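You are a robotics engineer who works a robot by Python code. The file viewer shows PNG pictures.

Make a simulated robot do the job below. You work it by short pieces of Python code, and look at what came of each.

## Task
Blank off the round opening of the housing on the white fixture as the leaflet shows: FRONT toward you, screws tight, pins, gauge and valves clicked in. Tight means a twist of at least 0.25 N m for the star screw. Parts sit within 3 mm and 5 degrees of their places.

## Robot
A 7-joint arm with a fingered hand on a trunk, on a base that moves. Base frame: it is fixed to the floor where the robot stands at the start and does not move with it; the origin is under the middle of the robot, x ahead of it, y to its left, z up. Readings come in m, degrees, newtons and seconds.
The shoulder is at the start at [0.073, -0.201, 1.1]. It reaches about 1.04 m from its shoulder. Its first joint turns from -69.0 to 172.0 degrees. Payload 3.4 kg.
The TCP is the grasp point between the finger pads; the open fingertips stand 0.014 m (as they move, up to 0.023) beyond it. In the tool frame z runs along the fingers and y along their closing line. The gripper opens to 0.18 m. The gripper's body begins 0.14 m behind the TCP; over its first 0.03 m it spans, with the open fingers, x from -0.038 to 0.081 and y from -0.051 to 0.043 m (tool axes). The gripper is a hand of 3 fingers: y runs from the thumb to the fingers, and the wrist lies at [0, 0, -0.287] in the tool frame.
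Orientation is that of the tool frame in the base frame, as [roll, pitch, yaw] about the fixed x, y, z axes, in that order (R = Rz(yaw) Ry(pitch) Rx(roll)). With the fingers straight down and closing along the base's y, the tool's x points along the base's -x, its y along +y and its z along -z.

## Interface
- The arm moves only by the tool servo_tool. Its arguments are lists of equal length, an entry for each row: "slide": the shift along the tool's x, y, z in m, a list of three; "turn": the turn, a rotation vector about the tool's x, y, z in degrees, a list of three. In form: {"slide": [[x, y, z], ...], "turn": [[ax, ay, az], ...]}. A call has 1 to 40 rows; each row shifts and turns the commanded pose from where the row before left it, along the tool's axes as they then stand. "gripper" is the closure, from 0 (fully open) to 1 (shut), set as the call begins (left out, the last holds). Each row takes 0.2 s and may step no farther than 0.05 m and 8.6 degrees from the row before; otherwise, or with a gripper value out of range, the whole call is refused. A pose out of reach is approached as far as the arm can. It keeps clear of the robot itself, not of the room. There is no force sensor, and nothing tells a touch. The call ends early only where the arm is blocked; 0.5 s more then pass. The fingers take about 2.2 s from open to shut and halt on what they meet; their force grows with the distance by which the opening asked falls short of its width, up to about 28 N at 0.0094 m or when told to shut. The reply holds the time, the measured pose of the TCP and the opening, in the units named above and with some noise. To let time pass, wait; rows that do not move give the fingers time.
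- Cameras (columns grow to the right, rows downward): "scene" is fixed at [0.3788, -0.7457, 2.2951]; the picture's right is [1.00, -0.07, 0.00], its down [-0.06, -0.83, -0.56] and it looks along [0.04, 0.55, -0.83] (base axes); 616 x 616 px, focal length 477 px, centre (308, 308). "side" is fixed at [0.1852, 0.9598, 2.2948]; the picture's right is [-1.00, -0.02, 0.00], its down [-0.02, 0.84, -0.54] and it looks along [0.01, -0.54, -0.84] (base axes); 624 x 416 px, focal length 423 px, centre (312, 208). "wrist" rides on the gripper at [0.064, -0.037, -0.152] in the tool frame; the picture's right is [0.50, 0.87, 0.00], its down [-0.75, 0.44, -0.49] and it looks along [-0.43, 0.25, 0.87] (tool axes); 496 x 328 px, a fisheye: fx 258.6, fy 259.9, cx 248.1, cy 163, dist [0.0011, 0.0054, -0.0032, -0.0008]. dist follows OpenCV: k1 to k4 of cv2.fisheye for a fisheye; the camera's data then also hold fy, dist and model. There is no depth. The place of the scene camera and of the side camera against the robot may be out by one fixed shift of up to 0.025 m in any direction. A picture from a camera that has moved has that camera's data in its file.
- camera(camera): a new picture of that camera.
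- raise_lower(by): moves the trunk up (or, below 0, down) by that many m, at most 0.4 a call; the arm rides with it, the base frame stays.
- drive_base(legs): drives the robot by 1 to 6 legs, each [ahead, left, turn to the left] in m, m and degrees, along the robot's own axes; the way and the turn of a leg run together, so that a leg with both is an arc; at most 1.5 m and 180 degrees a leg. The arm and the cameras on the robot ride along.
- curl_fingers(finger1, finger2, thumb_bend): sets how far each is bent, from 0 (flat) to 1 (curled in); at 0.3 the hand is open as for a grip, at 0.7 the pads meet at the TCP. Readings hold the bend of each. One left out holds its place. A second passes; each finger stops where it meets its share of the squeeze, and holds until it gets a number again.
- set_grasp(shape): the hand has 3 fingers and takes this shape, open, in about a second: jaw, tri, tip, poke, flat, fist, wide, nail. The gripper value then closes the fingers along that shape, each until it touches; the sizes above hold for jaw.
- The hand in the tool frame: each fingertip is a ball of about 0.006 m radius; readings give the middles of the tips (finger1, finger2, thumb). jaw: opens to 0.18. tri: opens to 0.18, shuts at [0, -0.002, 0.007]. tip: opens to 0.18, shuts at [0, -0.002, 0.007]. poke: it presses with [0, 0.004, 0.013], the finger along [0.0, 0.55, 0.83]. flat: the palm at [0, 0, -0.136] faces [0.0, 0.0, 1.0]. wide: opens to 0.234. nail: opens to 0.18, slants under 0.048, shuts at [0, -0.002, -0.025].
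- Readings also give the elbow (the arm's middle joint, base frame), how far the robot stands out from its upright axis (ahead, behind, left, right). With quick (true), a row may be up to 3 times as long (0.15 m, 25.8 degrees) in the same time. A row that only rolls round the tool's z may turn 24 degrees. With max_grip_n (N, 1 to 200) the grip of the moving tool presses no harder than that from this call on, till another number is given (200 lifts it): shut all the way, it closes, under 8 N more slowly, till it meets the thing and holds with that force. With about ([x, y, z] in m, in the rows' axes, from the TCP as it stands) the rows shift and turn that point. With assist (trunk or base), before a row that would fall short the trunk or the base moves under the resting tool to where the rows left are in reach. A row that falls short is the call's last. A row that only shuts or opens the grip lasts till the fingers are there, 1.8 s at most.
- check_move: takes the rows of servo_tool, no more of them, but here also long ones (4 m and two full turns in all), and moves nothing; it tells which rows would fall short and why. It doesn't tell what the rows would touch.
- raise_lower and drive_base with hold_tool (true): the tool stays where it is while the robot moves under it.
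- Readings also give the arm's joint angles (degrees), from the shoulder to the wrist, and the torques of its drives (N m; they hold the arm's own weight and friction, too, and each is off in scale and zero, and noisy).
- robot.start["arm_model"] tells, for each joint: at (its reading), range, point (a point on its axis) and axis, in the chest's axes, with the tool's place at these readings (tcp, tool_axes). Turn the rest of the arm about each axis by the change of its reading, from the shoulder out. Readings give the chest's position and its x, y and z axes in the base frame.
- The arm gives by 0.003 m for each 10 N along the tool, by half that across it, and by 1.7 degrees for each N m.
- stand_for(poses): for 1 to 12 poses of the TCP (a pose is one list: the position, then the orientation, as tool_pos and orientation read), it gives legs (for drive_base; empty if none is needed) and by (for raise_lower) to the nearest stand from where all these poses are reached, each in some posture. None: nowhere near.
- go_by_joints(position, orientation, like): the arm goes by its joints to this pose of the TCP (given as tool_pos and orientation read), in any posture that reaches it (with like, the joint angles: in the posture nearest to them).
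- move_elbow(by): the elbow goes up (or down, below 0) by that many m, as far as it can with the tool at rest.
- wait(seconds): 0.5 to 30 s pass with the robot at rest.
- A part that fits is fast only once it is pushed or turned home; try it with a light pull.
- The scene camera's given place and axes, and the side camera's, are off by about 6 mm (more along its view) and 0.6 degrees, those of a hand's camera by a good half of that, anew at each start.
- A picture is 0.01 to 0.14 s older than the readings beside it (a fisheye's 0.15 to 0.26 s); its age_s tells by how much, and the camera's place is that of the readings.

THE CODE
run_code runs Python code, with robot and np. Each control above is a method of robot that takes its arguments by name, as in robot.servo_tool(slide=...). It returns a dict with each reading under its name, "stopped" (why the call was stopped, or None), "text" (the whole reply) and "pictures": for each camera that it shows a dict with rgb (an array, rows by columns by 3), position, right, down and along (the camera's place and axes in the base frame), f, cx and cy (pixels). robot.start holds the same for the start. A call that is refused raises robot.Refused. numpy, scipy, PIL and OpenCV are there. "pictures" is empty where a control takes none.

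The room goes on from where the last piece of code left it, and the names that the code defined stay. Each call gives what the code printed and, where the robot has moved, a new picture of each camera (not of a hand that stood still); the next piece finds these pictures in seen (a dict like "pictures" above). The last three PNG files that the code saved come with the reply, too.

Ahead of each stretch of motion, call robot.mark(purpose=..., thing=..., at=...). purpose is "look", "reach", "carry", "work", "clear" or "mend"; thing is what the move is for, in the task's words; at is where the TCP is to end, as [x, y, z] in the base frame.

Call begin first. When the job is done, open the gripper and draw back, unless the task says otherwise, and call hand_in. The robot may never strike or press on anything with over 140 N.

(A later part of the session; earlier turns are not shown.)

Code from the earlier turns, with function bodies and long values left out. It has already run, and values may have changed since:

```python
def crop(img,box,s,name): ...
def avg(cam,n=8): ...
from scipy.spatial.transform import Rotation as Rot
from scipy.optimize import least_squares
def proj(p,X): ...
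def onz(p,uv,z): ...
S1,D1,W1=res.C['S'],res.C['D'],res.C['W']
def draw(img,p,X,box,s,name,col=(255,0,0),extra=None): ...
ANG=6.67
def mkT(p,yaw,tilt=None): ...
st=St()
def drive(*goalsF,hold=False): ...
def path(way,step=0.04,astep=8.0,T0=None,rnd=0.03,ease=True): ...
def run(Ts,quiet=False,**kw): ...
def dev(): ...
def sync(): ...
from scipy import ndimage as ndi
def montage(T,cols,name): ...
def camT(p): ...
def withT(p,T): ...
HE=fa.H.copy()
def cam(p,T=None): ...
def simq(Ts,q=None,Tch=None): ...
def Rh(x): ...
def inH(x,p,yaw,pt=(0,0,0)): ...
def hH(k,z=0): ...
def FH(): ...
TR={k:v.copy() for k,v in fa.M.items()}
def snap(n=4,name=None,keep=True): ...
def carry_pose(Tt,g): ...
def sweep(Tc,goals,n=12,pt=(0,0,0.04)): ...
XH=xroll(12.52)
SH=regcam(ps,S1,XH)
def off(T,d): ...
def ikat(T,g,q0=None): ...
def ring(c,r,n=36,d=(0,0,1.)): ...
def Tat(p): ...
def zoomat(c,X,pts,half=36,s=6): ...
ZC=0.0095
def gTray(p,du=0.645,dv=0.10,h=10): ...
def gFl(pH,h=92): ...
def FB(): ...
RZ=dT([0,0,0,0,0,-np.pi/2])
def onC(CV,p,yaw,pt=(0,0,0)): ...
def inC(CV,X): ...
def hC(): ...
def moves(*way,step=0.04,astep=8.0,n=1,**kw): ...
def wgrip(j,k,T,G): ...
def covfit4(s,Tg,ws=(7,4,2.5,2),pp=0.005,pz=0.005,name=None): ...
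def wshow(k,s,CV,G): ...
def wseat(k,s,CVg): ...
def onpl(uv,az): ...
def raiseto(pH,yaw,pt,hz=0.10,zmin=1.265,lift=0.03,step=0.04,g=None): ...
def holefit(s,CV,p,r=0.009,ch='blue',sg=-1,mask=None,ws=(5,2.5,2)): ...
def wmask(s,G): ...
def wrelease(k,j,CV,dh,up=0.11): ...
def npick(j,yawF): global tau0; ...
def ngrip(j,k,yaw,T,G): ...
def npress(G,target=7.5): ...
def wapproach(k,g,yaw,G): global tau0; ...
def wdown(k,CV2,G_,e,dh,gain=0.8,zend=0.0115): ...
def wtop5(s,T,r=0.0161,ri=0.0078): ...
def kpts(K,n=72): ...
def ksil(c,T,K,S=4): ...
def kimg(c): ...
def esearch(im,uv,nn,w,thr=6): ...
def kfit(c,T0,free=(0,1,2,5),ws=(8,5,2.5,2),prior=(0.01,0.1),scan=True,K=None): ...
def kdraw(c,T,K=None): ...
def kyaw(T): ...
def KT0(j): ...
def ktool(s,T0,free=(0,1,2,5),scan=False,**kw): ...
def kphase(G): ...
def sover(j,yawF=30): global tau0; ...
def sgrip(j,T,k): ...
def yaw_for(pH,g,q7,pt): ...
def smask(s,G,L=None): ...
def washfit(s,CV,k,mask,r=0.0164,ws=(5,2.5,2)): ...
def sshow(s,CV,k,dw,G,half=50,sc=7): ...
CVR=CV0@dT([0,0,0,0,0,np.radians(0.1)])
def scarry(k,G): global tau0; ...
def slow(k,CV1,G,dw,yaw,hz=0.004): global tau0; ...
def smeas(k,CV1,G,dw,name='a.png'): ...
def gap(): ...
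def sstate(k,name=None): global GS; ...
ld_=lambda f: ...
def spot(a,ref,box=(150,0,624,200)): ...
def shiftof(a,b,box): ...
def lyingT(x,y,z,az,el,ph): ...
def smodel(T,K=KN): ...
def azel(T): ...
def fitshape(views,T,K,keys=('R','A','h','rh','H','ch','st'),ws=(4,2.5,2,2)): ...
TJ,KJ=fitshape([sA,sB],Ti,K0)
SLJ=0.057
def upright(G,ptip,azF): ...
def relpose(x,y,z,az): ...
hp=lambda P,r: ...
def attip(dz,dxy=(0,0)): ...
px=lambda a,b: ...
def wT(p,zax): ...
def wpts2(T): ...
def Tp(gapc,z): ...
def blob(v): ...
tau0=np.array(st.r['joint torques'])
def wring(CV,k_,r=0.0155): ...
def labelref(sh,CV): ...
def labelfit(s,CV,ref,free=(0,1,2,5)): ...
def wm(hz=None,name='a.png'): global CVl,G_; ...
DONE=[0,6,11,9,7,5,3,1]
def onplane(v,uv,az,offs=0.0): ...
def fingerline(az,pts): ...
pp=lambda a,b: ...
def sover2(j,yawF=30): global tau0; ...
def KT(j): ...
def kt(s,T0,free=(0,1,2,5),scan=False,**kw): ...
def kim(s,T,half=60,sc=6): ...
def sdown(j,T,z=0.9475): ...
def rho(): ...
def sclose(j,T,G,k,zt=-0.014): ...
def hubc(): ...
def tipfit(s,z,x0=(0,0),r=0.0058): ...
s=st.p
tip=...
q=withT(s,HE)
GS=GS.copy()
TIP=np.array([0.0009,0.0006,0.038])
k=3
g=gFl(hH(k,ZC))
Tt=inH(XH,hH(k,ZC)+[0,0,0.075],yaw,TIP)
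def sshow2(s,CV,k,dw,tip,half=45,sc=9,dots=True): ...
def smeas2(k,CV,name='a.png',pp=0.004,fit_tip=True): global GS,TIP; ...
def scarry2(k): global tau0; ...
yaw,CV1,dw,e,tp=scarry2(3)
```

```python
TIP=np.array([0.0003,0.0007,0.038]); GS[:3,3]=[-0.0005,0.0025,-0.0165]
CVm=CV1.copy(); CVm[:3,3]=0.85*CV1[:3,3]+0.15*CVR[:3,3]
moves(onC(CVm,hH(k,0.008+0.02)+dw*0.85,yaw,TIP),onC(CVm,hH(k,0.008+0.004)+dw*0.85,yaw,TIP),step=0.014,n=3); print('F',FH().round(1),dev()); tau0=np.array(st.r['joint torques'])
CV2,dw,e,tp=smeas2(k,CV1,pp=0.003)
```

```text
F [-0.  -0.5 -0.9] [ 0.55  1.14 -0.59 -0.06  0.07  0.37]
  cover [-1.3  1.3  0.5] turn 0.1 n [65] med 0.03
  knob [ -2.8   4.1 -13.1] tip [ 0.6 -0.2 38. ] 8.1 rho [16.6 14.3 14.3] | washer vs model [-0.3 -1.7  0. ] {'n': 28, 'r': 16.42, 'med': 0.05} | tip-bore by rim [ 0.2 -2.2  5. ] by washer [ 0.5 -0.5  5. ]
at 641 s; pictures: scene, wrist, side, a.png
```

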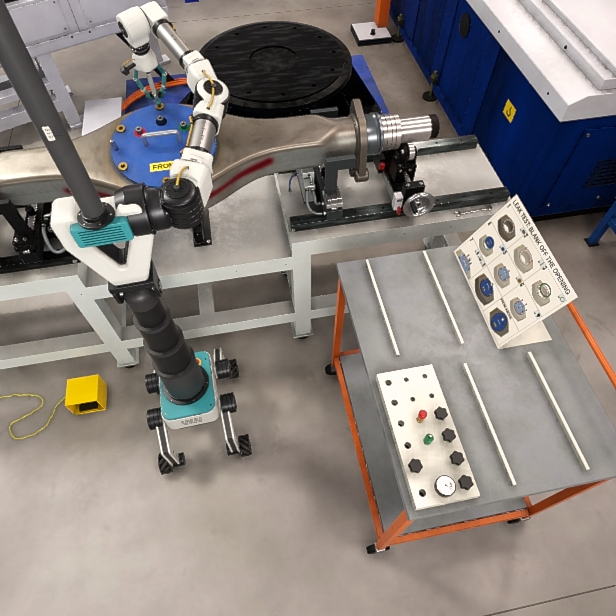

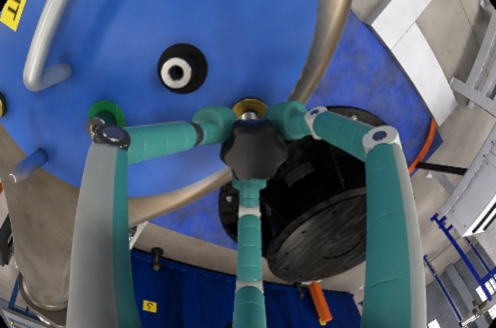

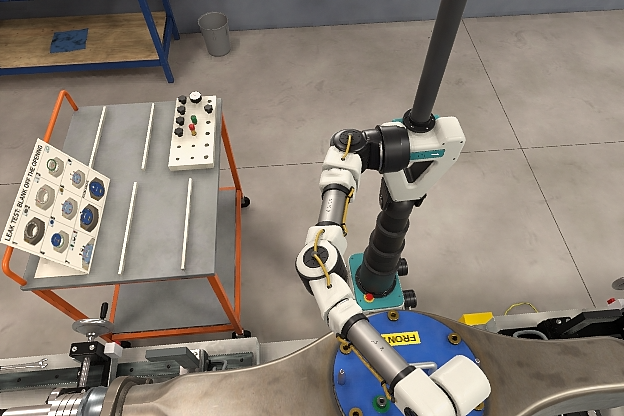

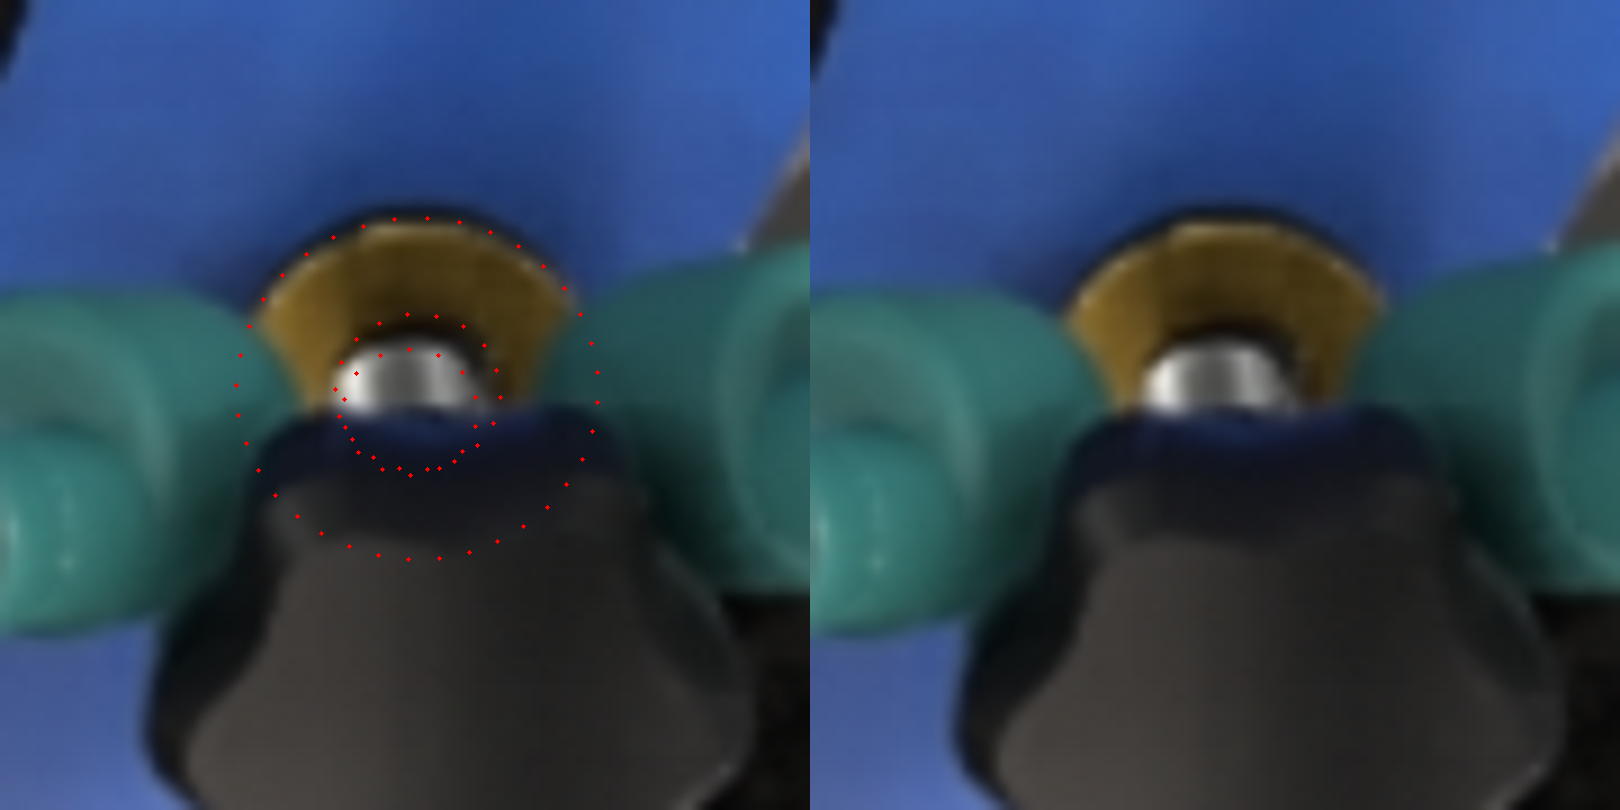

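```python
R_=Rh(XH); n_=R_[:,2]; CVs=CV2
def tipz(): return (inC(CVs,(st.T@np.r_[TIP,1])[:3])[2]-0.008)*1000
def state(tag=''):
    print(tag,'tip z',round(tipz(),1),'rho',rho(),'F',FH().round(1),'t7',st.r['joint torques'][6],'dev',(R_.T@dev()[:3]).round(1),'q7',st.r['joint angles'][6])
T0=off(st.T,R_@[-0.0002,0.001,0])
run([off(T0,-n_*0.002),off(T0,-n_*0.004),off(T0,-n_*0.007),off(T0,-n_*0.009)],quiet=True); state()
while tipz()>-13 and FH()[2]<3.5 and rho().min()>11:
    T0=st.T.copy(); run([off(T0,-n_*0.0025),off(T0,-n_*0.005)],quiet=True); state()
s=snap(3,'s in'); montage([sshow2(s,CVs,k,dw,TIP,60,7,dots=False)],1,'a.png'); T,G=kt(s,s['T']@GS); print(np.round(G[:3,3]*1000,1),kfit.info)
```

```text
tip z -4.0 rho [17.  14.3 14.3] F [-0.2  0.  -0.2] t7 -0.01 dev [-0.5  1.8 -0.5] q7 -157.9
 tip z -9.0 rho [5.7 0.4 9. ] F [-0.1  0.3 -0.1] t7 0.05 dev [ 0.8 -0.2 -1.5] q7 -157.7
[ -2.6   1.4 -18.4] {'n': 33, 'good': 17, 'med': 0.48}
at 643 s; pictures: scene, wrist, side, a.png
```

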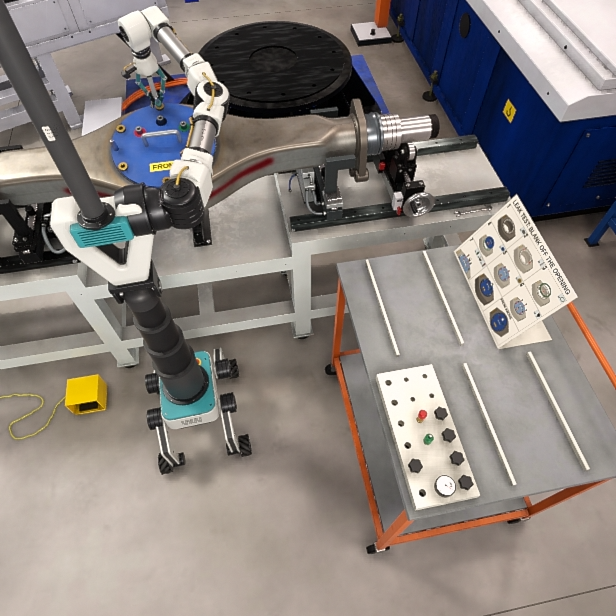

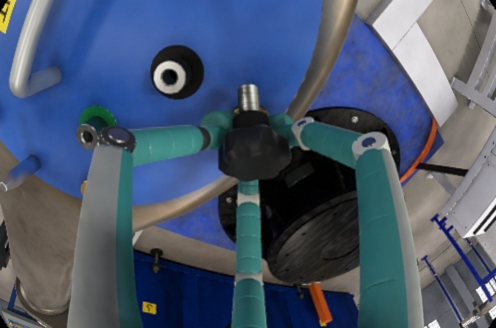

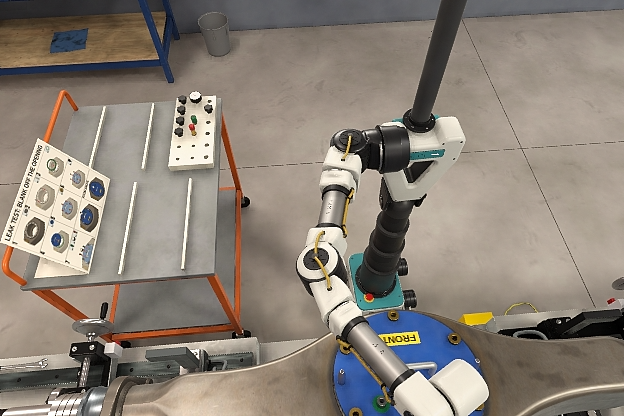

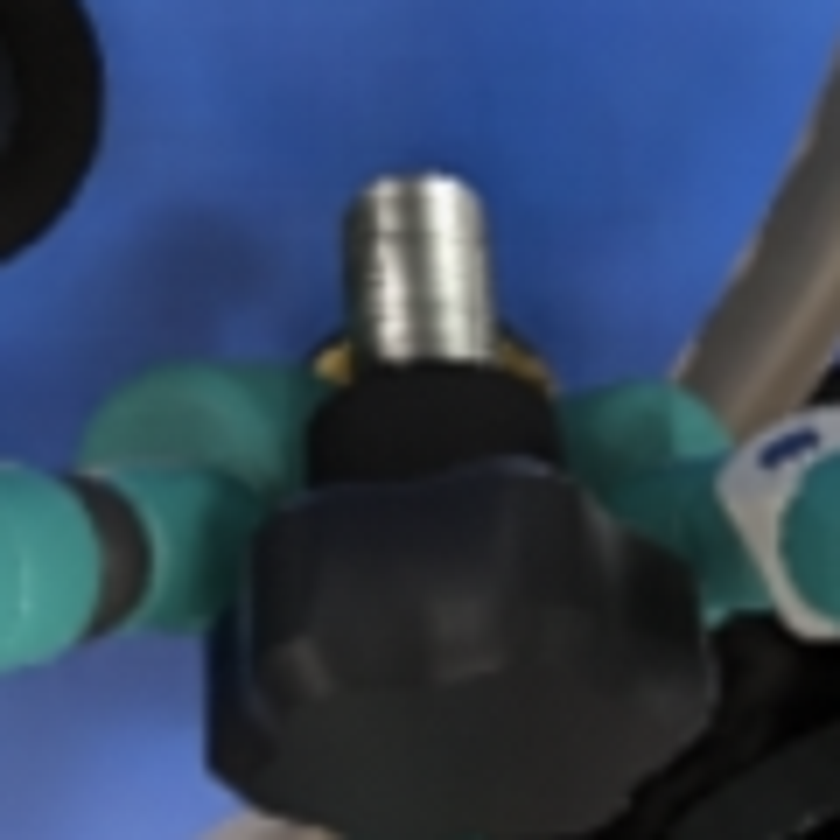

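```python
robot.mark(purpose='mend',thing='star screw that slipped in the fingers',at=st.T[:3,3].round(3).tolist())
s=snap(6,'basket'); print(st.r['fingertips'],st.r['bend'],s['rd']['fingertips'],s['rd']['time_s'])
I=np.clip((s['rgb']/255.)**0.6*255,0,255).astype(np.uint8); crop(I,(180,60,320,220),7,'a.png')
a=avg('scene',6); crop(a['rgb'],(120,50,200,130),11,'b.png')
```

```text
[[0.0023, 0.0052, 0.003], [0.0002, -0.0003, 0.0027], [0.0007, -0.009, 0.0033]] [0.71, 0.72, 0.66] [[0.0023, 0.0052, 0.003], [0.0002, -0.0003, 0.0027], [0.0007, -0.009, 0.0033]] 643.5
at 643 s; pictures: a.png, b.png
```

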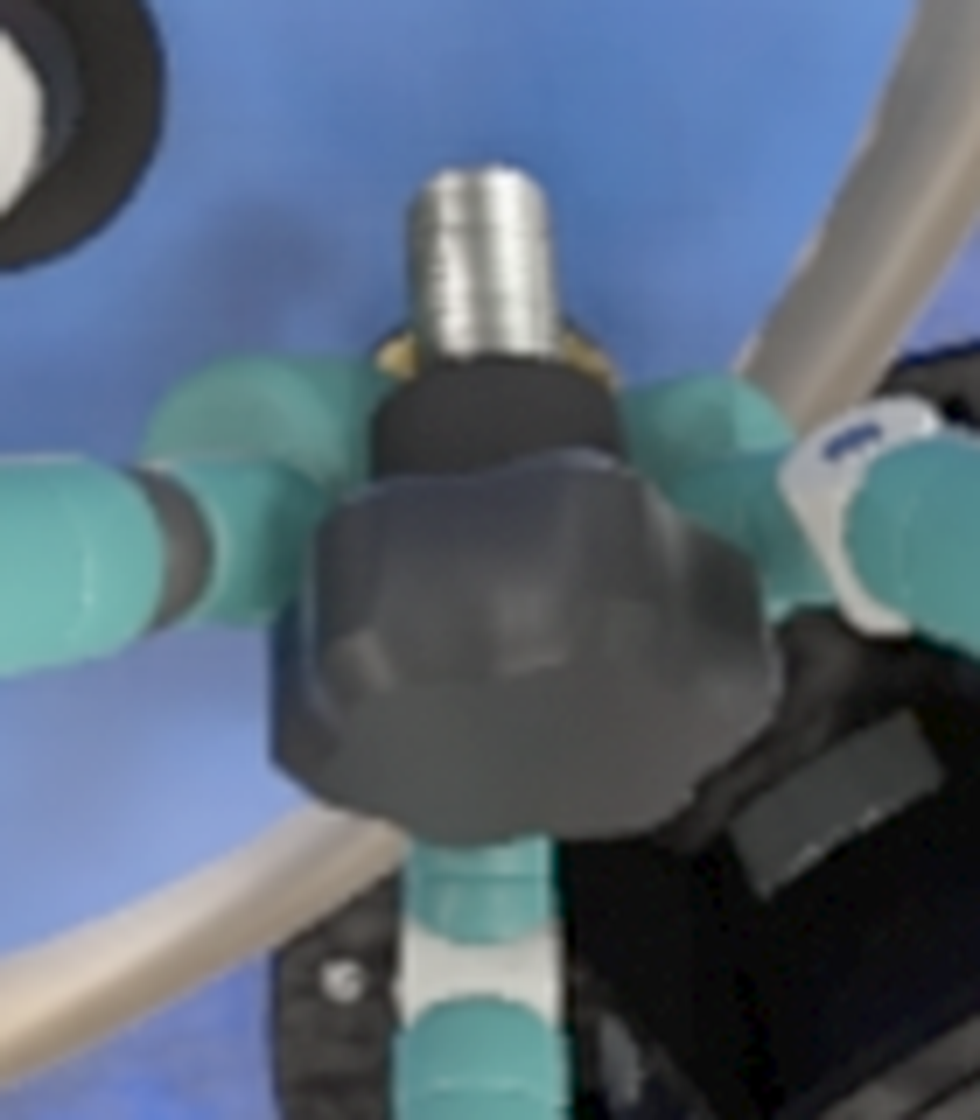

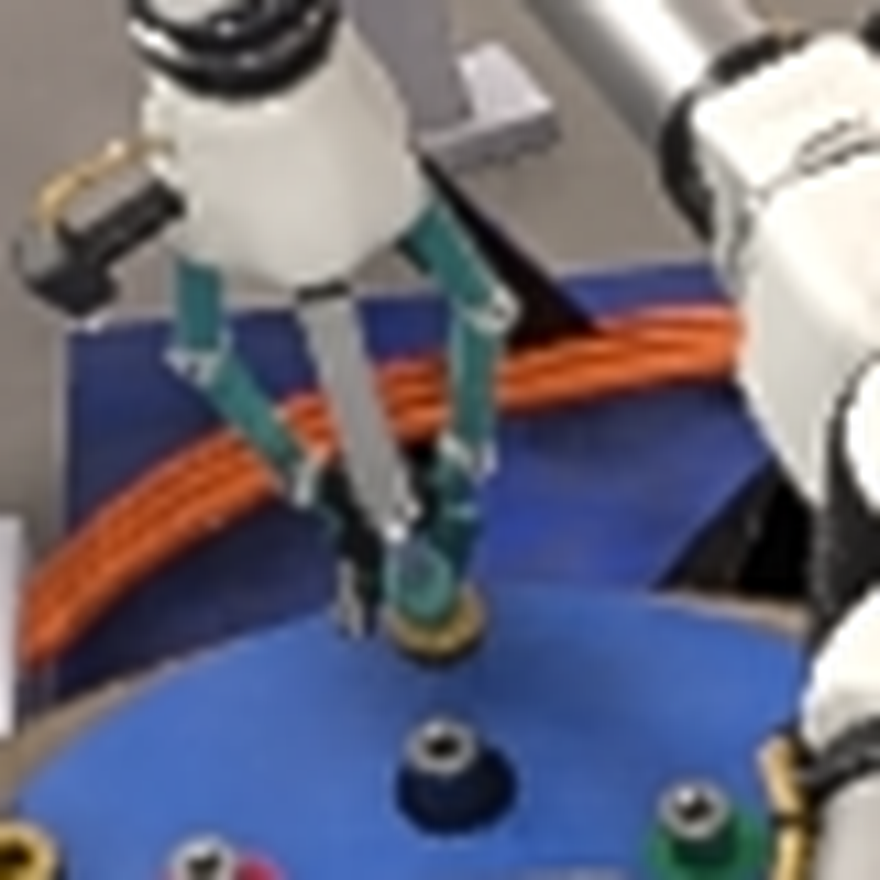

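```python
q=withT(s,HE); pp=lambda a,b:np.array([(a+.5)/7-.5+180,(b+.5)/7-.5+60])
# outline points picked in the zoom
out_knob=[(272,700),(272,765),(330,805),(400,823),(470,842),(560,836),(640,828),(700,790),(778,700),(765,570),(700,520),(640,478),(590,452),(520,458),(430,478),(345,488),(310,540),(285,610)]
out_hub=[(372,470),(374,420),(405,378),(560,358),(610,385),(624,430)]
out_sh=[(410,330),(408,260),(408,205),(440,172),(490,165),(535,180),(552,220),(556,280),(560,335)]
def sil_pts(G):
    P=kpts(dict(KJ,R=0.0183,A=0.0015)); kn=P[:5].reshape(-1,3); hb=P[5:].reshape(-1,3); sh_=np.vstack([ring([0,0,-0.03],0.006,48),ring([0,0,-SLJ+0.001],0.006,48),ring([0,0,-SLJ],0.005,48)])
    return [proj(q,X@G[:3,:3].T+G[:3,3]) for X in (kn,hb,sh_)]
from scipy.spatial import ConvexHull
def hull_d(uv,pts):
    h=ConvexHull(uv); return (pts@h.equations[:,:2].T+h.equations[:,2]).max(1)
O=[np.array([pp(*p_) for p_ in L_]) for L_ in (out_knob,out_hub,out_sh)]
def mkG(x):
    G=np.eye(4); G[:3,:3]=(Rot.from_rotvec([x[3],x[4],0])*Rot.from_euler('x',180,degrees=True)*Rot.from_euler('z',x[5])).as_matrix(); G[:3,3]=x[:3]; return G
def f(x): return np.concatenate([hull_d(uv,o)*w for uv,o,w in zip(sil_pts(mkG(x)),O,(0.7,1,1.5))])
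res=[]
for ph in (0,0.35,0.7):
    r=least_squares(f,[0.008,-0.003,-0.035,0.2,0.35,ph],x_scale=[1e-3]*3+[.05]*3,loss='soft_l1',diff_step=None); res.append(r)
r=min(res,key=lambda r:r.cost); GB=mkG(r.x); print(r.cost,np.round(GB[:3,3]*1000,1),'axis',GB[:3,2].round(3),'tilt',np.degrees(np.arccos(-GB[2,2])).round(1),'tip',np.round((GB@[0,0,-SLJ,1])[:3]*1000,1),'sd',np.sqrt(np.diag(np.linalg.inv(r.jac.T@r.jac)))*0.6)
draw(I,q,smodel(GB,dict(KJ,R=0.0183,A=0.0015)),(180,60,320,220),7,'a.png')
Tw=s['T']@GB; print('axis in world',Tw[:3,2].round(3),'gravity in tool',(s['T'][:3,:3].T@[0,0,-1]).round(3))
cS=withT(a,camT(S1)); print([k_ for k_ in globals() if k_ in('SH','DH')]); draw(a['rgb'],withT(a,camT(SH)) if isinstance(SH,dict) else cS,smodel(Tw,KJ)[::3],(130,60,190,120),15,'b.png');
```

```text
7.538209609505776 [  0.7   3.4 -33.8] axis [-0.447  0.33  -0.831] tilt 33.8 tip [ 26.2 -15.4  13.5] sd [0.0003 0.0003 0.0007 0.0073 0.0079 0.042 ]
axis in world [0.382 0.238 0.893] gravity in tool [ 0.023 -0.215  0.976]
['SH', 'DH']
at 643 s; pictures: a.png, b.png
```

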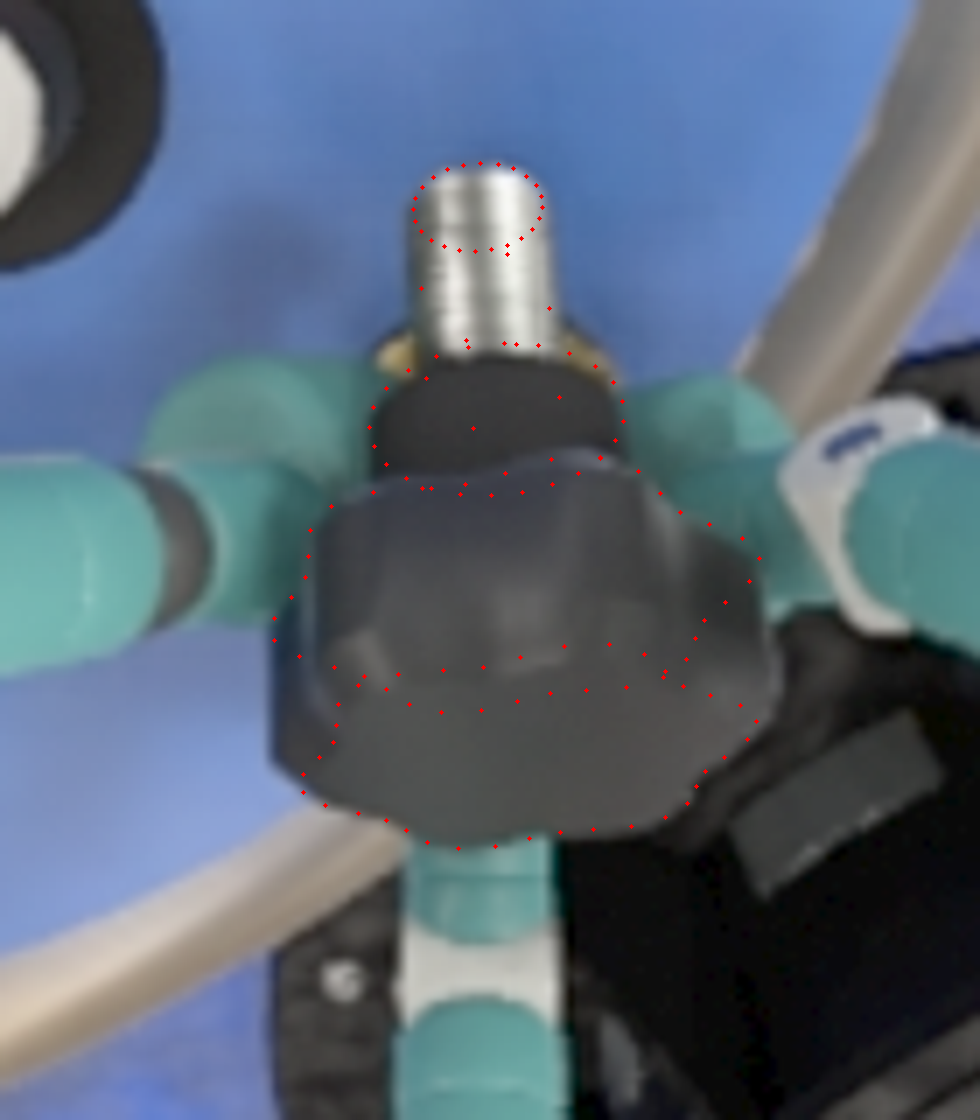

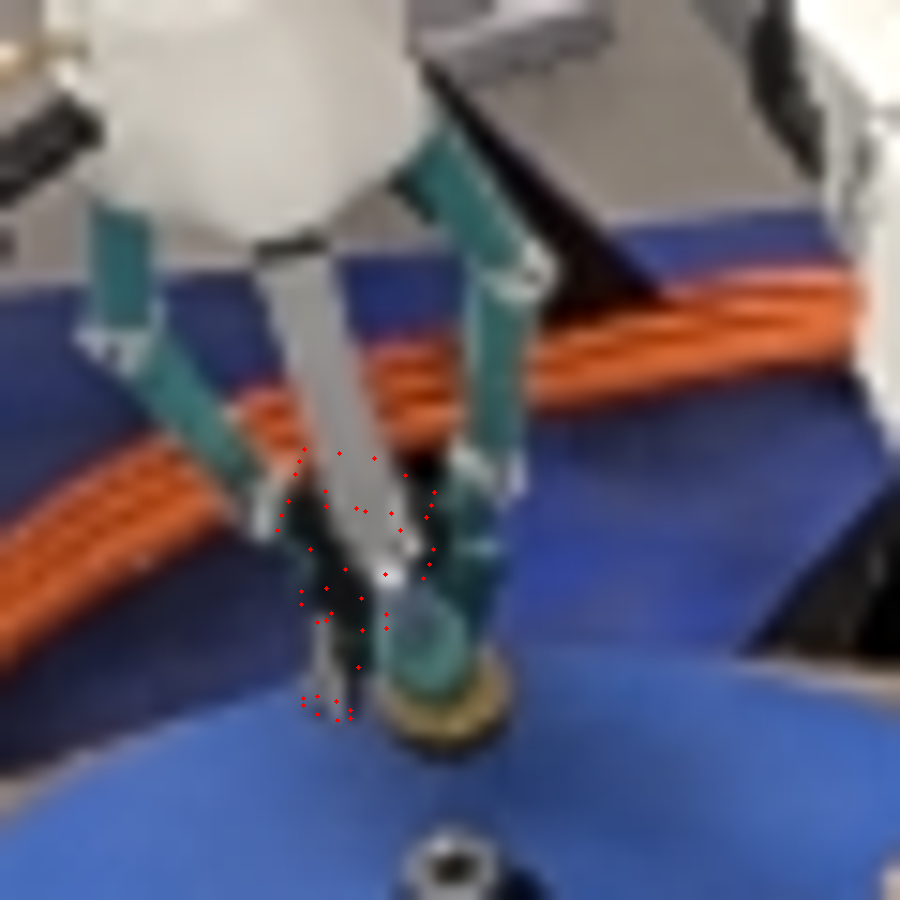

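```python
HW=np.r_[TR['w2'][:2],0.933]; gT=gTray(TR['w2'],du=0.62); print(gT)
robot.mark(purpose='mend',thing='star screw that slipped in the fingers',at=[round(HW[0],3),round(HW[1],3),0.95])
tipB=(GB@[0,0,-SLJ,1])[:3]
def tiltT(ptip,yawF,th,tip=None):
    tip=tipB if tip is None else tip; T=mkT([0,0,0],yawF+ANG); gdir=np.r_[tip[:2]/np.linalg.norm(tip[:2]),0]; ax=np.cross(gdir,[0,0,1.])
    T[:3,:3]=T[:3,:3]@Rot.from_rotvec(ax*np.radians(th)).as_matrix(); T[:3,3]=np.array(ptip)-T[:3,:3]@tip; return T
Tt=tiltT(HW,95,20); print('axis',(Tt@GB)[:3,2].round(2),'tcp',(Tt[:3,3]-HW).round(4)); ikat(Tt,gT)
ya=np.degrees(np.arctan2(st.T[1,0],st.T[0,0]))
T1=off(st.T,n_*0.03); T2=mkT(T1[:3,3]+[0,-0.02,0.035],ya); print(simq(path([T1,T2],step=0.02,astep=3))[-1].round(1),T2[:3,3]); print(np.round(sweep(T2,[gT],8,pt=(0,0,0.03)),2))
```

```text
(np.float64(-0.01450079201149701), np.float64(-0.9461864440895954), 10)
axis [ 0.2  -0.14  0.97] tcp [ 0.016  -0.0178  0.0231]
(np.float64(-0.01450079201149701), np.float64(-0.9461864440895954), 10) [  74.   37.  -87.   82. -120.   89. -128.] 0.0 elbow [ 0.39 -1.29  1.3 ] wrist [ 0.56 -0.99  1.23]
[ 103.2   12.8  -73.8   28.3 -101.1  110.  -168.7    0.     0.1   -0.2    1.5] [-0.0773  0.8456  1.3103]
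[[ 0.16  0.05  1.28 -0.34  0.22 -0.36]
 [ 0.31 -0.04  1.28 -0.34  0.28 -0.37]
 [ 0.45 -0.15  1.28 -0.36  0.33 -0.37]
 [ 0.56 -0.29  1.28 -0.39  0.37 -0.37]
 [ 0.64 -0.44  1.28 -0.44  0.38 -0.36]
 [ 0.69 -0.61  1.28 -0.5   0.37 -0.35]
 [ 0.72 -0.78  1.28 -0.57  0.34 -0.34]
 [ 0.71 -0.96  1.28 -0.65  0.29 -0.32]]
at 643 s; pictures: none, as the robot has not moved
```

```python
T2=mkT(T1[:3,3]+[0.008,-0.07,0.03],ya-5); print(simq(path([T1,T2],step=0.02,astep=3))[-1].round(1))
moves(T1,T2,step=0.014,astep=2.5,n=2); print(st.r['fingertips'],st.r['joint angles'])
s=snap(3,'basket2'); I=np.clip((s['rgb']/255.)**0.6*255,0,255).astype(np.uint8); q=withT(s,HE); draw(I,q,smodel(GB,KJ)[::2],(180,60,320,220),5,'a.png');
```

```text
[ 100.3   22.4  -72.3   50.4  -96.9  112.4 -151.     0.     0.2   -0.2    1.5]
[[0.0041, 0.0012, 0.0061], [-0.0034, -0.0008, 0.0061], [-0.0002, -0.0077, 0.0051]] [103.9, 23.3, -81.9, 50.9, -88.8, 108.5, -150.5]
at 646 s; pictures: scene, wrist, side, a.png
```

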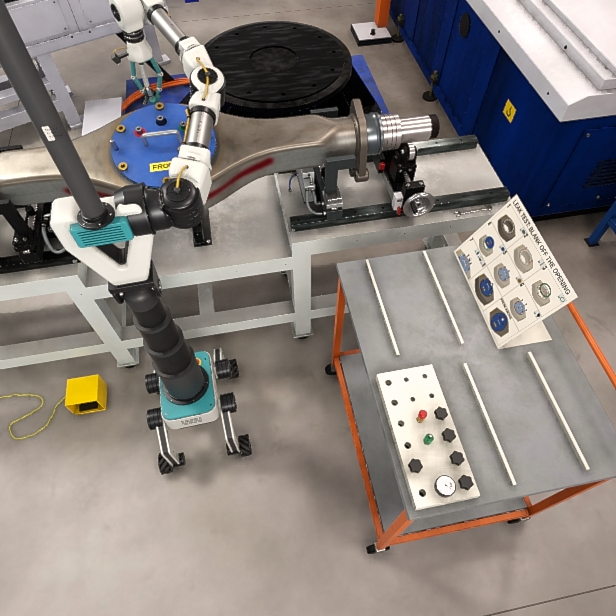

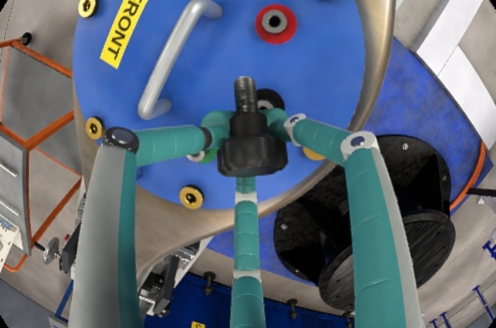

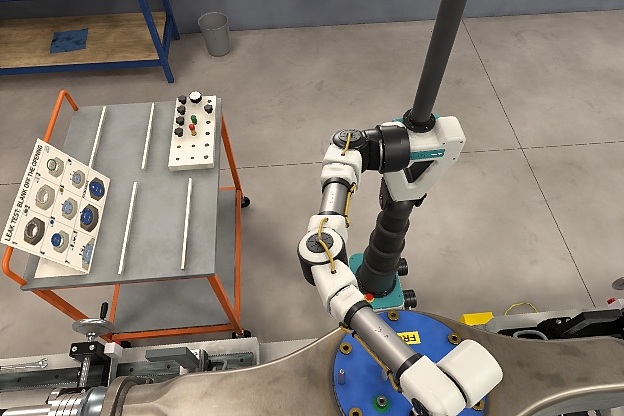

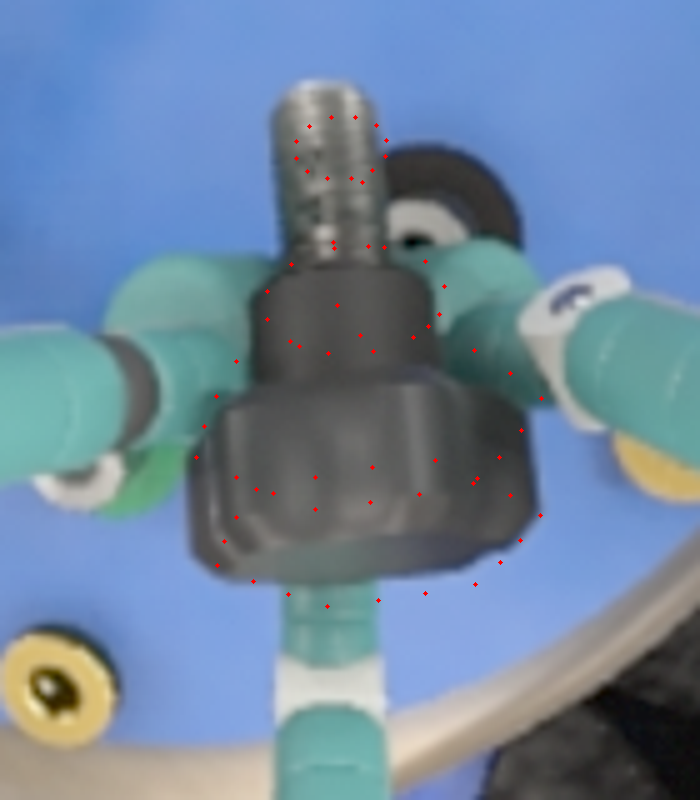

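```python
pp=lambda a,b:np.array([(a+.5)/5-.5+180,(b+.5)/5-.5+60])
out_knob=[(186,490),(190,555),(218,580),(290,583),(385,580),(440,572),(515,548),(541,515),(535,440),(520,402),(450,372),(250,385),(215,408),(196,445)]
out_hub=[(252,375),(252,330),(254,295),(280,268),(400,264),(432,290),(438,350)]
out_sh=[(282,250),(277,190),(273,125),(292,88),(325,80),(360,88),(377,120),(383,180),(388,245)]
O=[np.array([pp(*p_) for p_ in L_]) for L_ in (out_knob,out_hub,out_sh)]
res=[least_squares(f,[0.0,0.0,-0.03,0.45,0.7,ph],x_scale=[1e-3]*3+[.05]*3,loss='soft_l1') for ph in (0,0.35,0.7)]
r=min(res,key=lambda r:r.cost); GB=mkG(r.x); print(r.cost,np.round(GB[:3,3]*1000,1),'axis',GB[:3,2].round(3),'tilt',np.degrees(np.arccos(-GB[2,2])).round(1),'tip',np.round((GB@[0,0,-SLJ,1])[:3]*1000,1),'sd',np.sqrt(np.diag(np.linalg.inv(r.jac.T@r.jac)))*0.6)
draw(I,q,smodel(GB,dict(KJ,R=0.0183,A=0.0015)),(180,60,320,220),6,'a.png');
a=avg('scene',6); draw(a['rgb'],withT(a,camT(SH)),smodel(s['T']@GB,KJ)[::3],(125,55,185,115),15,'b.png');
```

```text
5.307041023130047 [ -2.6   4.3 -31.5] axis [-0.589  0.44  -0.678] tilt 47.3 tip [ 31.  -20.8   7.1] sd [0.0004 0.0003 0.0007 0.0082 0.0105 0.0632]
at 646 s; pictures: a.png, b.png
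```

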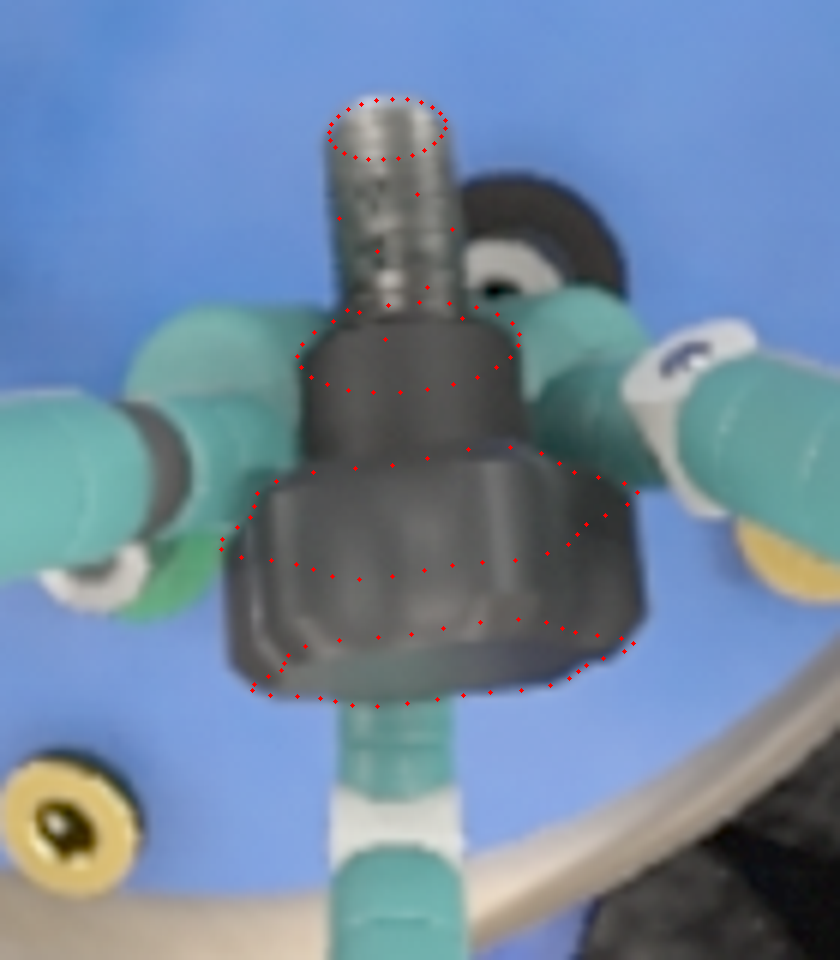

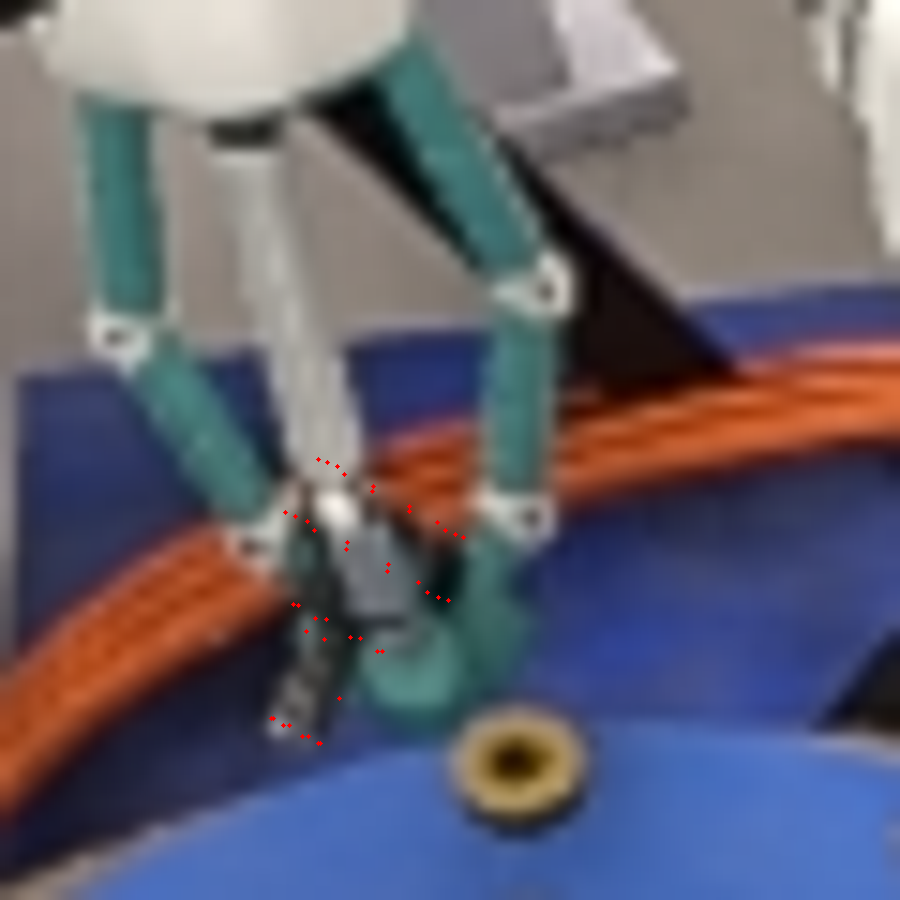

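```python
tipB=(GB@[0,0,-SLJ,1])[:3]; gT=gTray(TR['w2'],du=0.68)
Tt=tiltT(HW+[0,0,0.03],100,38); print('axis',(Tt@GB)[:3,2].round(2),'tcp',(Tt[:3,3]-HW).round(4)); ikat(Tt,gT); print(np.round(sweep(st.T,[gT],8,pt=(0,0,0.03)),2))
drive(gT); print(sync(),st.r['fingertips'])
Tm=tiltT(HW+[0,0,0.14],100,10); Ts=path([Tm,Tt],step=0.025,astep=3.5); print(simq(Ts)[::5].round(1))
run(Ts+[Ts[-1]]*3,quiet=True); print(st.r['joint angles'],dev(),st.r['fingertips']); tau0=np.array(st.r['joint torques'])
s=snap(4,'basket3'); I=np.clip((s['rgb']/255.)**0.6*255,0,255).astype(np.uint8); q=withT(s,HE)
Ti=np.linalg.inv(s['T']); hpT=hp(HW,0.0095)@Ti[:3,:3].T+Ti[:3,3]
draw(I,q,np.vstack([smodel(GB,KJ)[::2],hpT]),(180,20,320,200),6,'a.png');
```

```text
axis [ 0.15 -0.07  0.99] tcp [ 0.0193 -0.0159  0.0586]
(np.float64(-0.07450079201149706), np.float64(-0.9461864440895954), 10) [  85.   29. -103.   79. -128.   88. -123.] 0.0 elbow [ 0.36 -1.24  1.35] wrist [ 0.5  -0.94  1.22]
[[ 0.15 -0.01  1.28 -0.34  0.21 -0.37]
 [ 0.28 -0.1   1.28 -0.35  0.27 -0.38]
 [ 0.4  -0.21  1.28 -0.37  0.31 -0.39]
 [ 0.49 -0.34  1.28 -0.4   0.34 -0.4 ]
 [ 0.56 -0.49  1.28 -0.45  0.34 -0.4 ]
 [ 0.6  -0.64  1.28 -0.51  0.32 -0.4 ]
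 [ 0.62 -0.81  1.28 -0.57  0.29 -0.39]
 [ 0.6  -0.97  1.28 -0.65  0.23 -0.38]]
base F [-0.0758 -0.9526] 11.63 None
[0.37 0.34 0.08 0.05 0.15 0.02] [[0.0041, 0.0012, 0.0061], [-0.0034, -0.0008, 0.0061], [-0.0002, -0.0077, 0.0051]]
[[ 103.3   24.3  -82.1   52.5  -89.2  107.9 -150.1    0.     0.4   -1.2    1.5]
 [  96.1   33.2  -85.3   63.7  -94.6   99.2 -148.8    0.     0.4   -1.3    1.4]
 [  89.    39.1  -89.    68.2 -101.1   89.4 -149.     0.     0.3   -1.3    1.4]
 [  87.    35.7  -96.3   78.  -117.2   87.  -133.1    0.     0.4   -1.3    1.4]]
[84.7, 30.6, -101.7, 79.6, -128.1, 88.8, -123.0] [ 1.27  0.48 -1.48  0.03  0.11 -0.28] [[0.0041, 0.0012, 0.0061], [-0.0034, -0.0008, 0.0061], [-0.0002, -0.0077, 0.0051]]
at 655 s; pictures: scene, wrist, side, a.png
```

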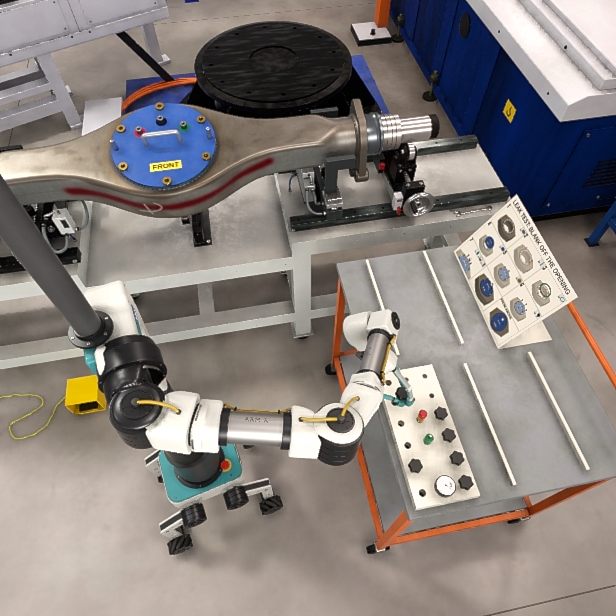

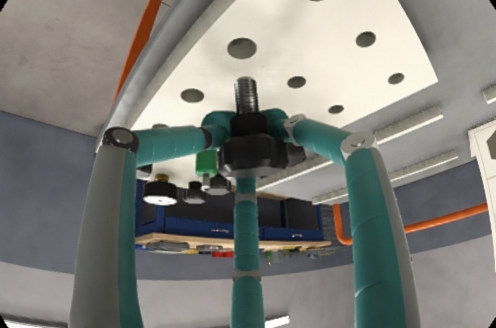

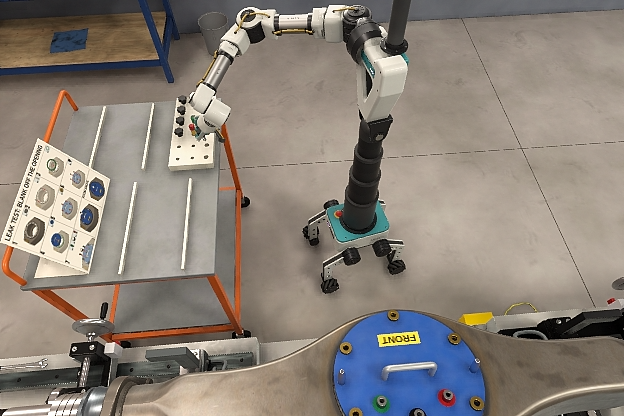

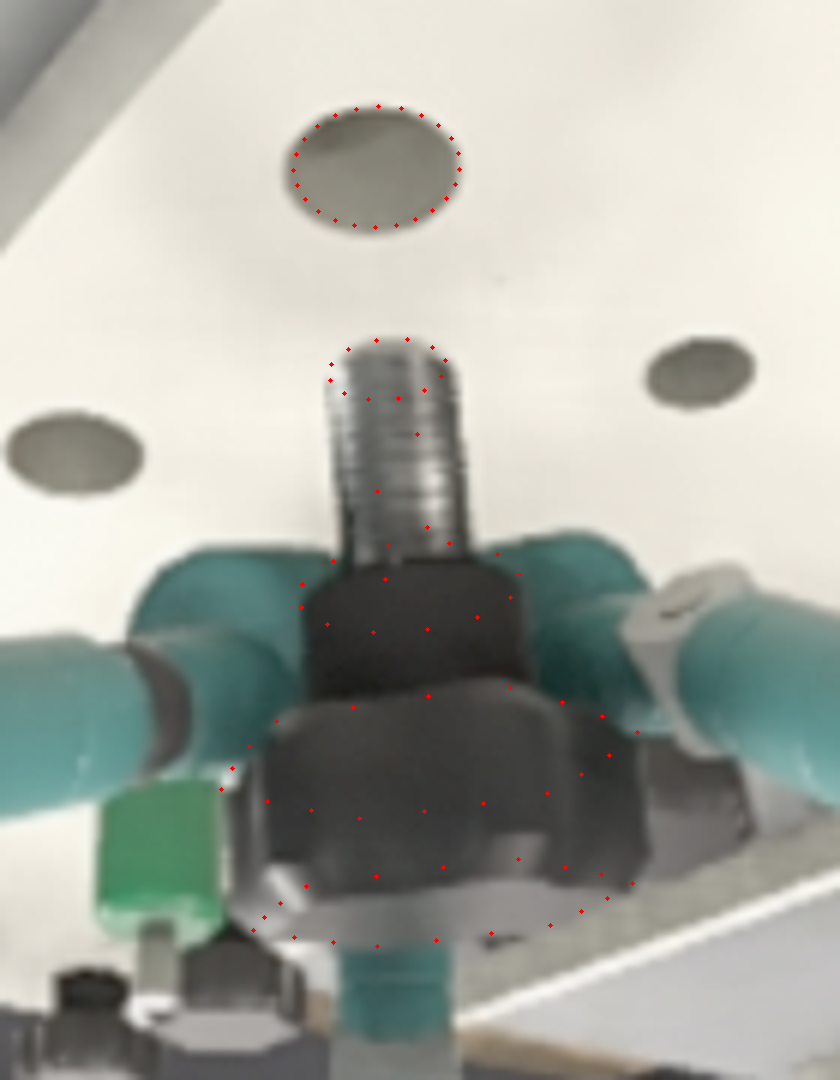

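```python
rd=HE[:3,3]-tipB; tipC=tipB+0.002*rd/np.linalg.norm(rd)
Xh=onz(cam(s),[180+(374+.5)/6-.5,20+(170+.5)/6-.5],0.933)[0]; print((Xh-HW).round(4)); H2=HW+0.7*(Xh-HW)
def attip(dz):
    T=st.T.copy(); T[:3,3]=H2+np.array([0,0,dz])-T[:3,:3]@tipC; return T
run([attip(z) for z in (0.022,0.013,0.006,0.002,0.002,0.002)],quiet=True); print(dev(),FB().round(1))
def bshow(name='a.png'):
    s=snap(3,'basket4'); I=np.clip((s['rgb']/255.)**0.6*255,0,255).astype(np.uint8); Ti=np.linalg.inv(s['T']); hpT=hp(H2,0.0095)@Ti[:3,:3].T+Ti[:3,3]
    draw(I,withT(s,HE),np.vstack([smodel(GB,KJ)[::3],hpT]),(180,40,320,200),6,name); return s
s=bshow()
```

```text
[-0.0001 -0.0004  0.    ]
[ 0.78  1.02 -1.37  0.01  0.2  -0.23] [-0.5  0.3  0.6]
at 657 s; pictures: scene, wrist, side, a.png
```

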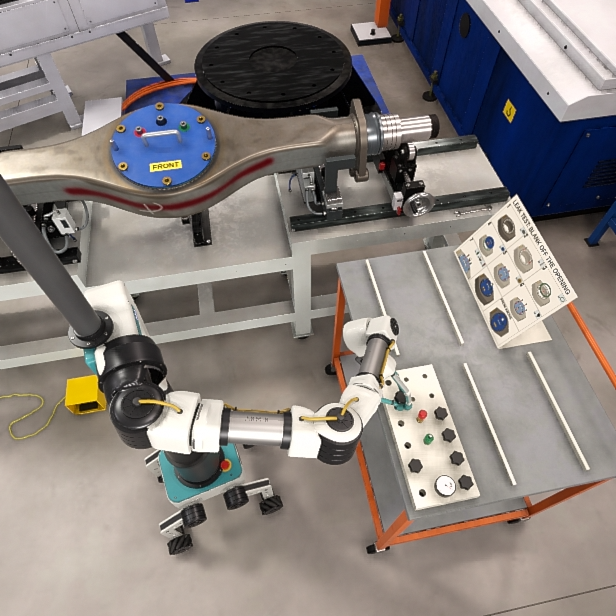

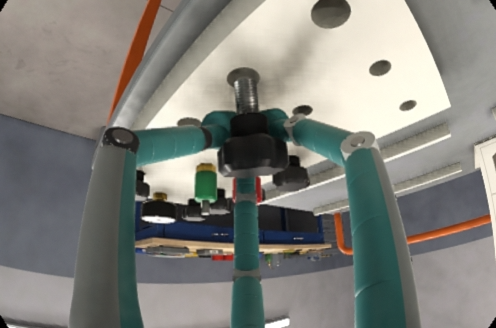

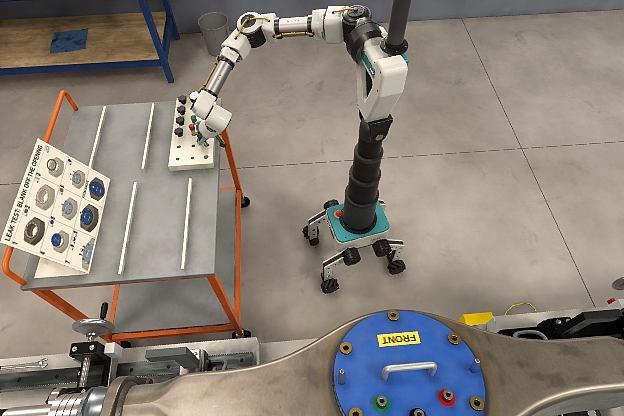

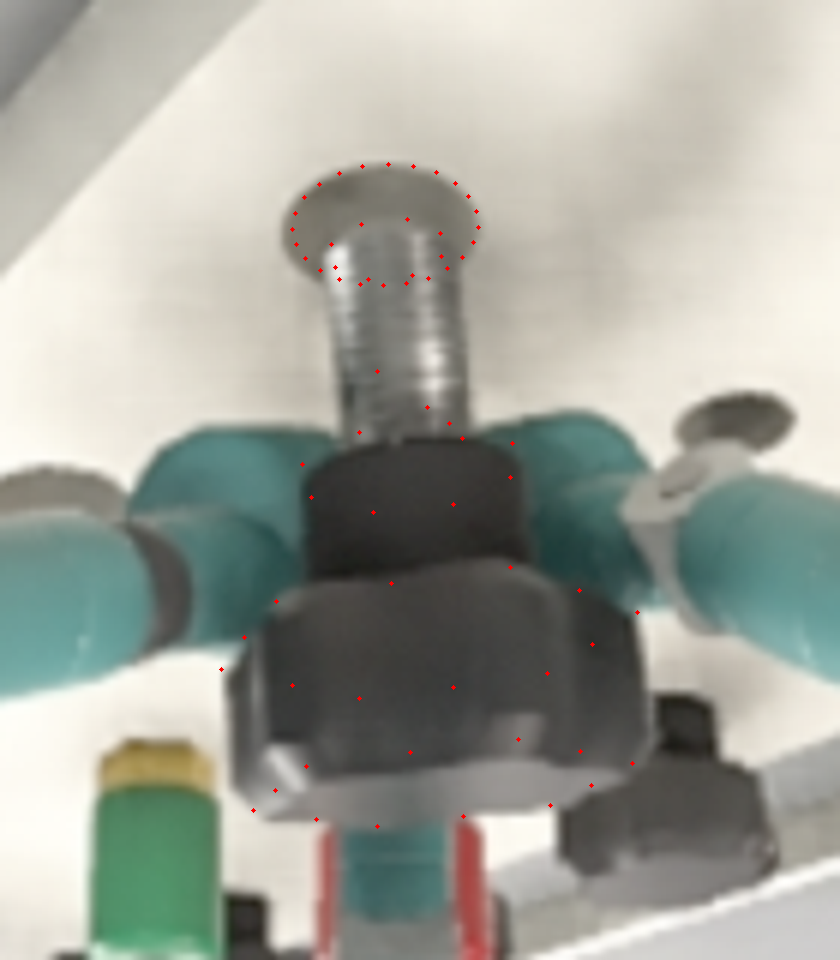

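```python
rt=cam(s)['right'].copy(); rt[2]=0; H2=H2-0.001*rt; tau0=np.array(st.r['joint torques'])
run([attip(z) for z in (0.0,-0.003,-0.006,-0.006,-0.006)],quiet=True); print(dev(),FB().round(1)); s=bshow()
```

```text
[ 0.56  1.26  0.13  0.01  0.2  -0.23] [ 0.4 -0.1 -0.3]
at 658 s; pictures: scene, wrist, side, a.png
```

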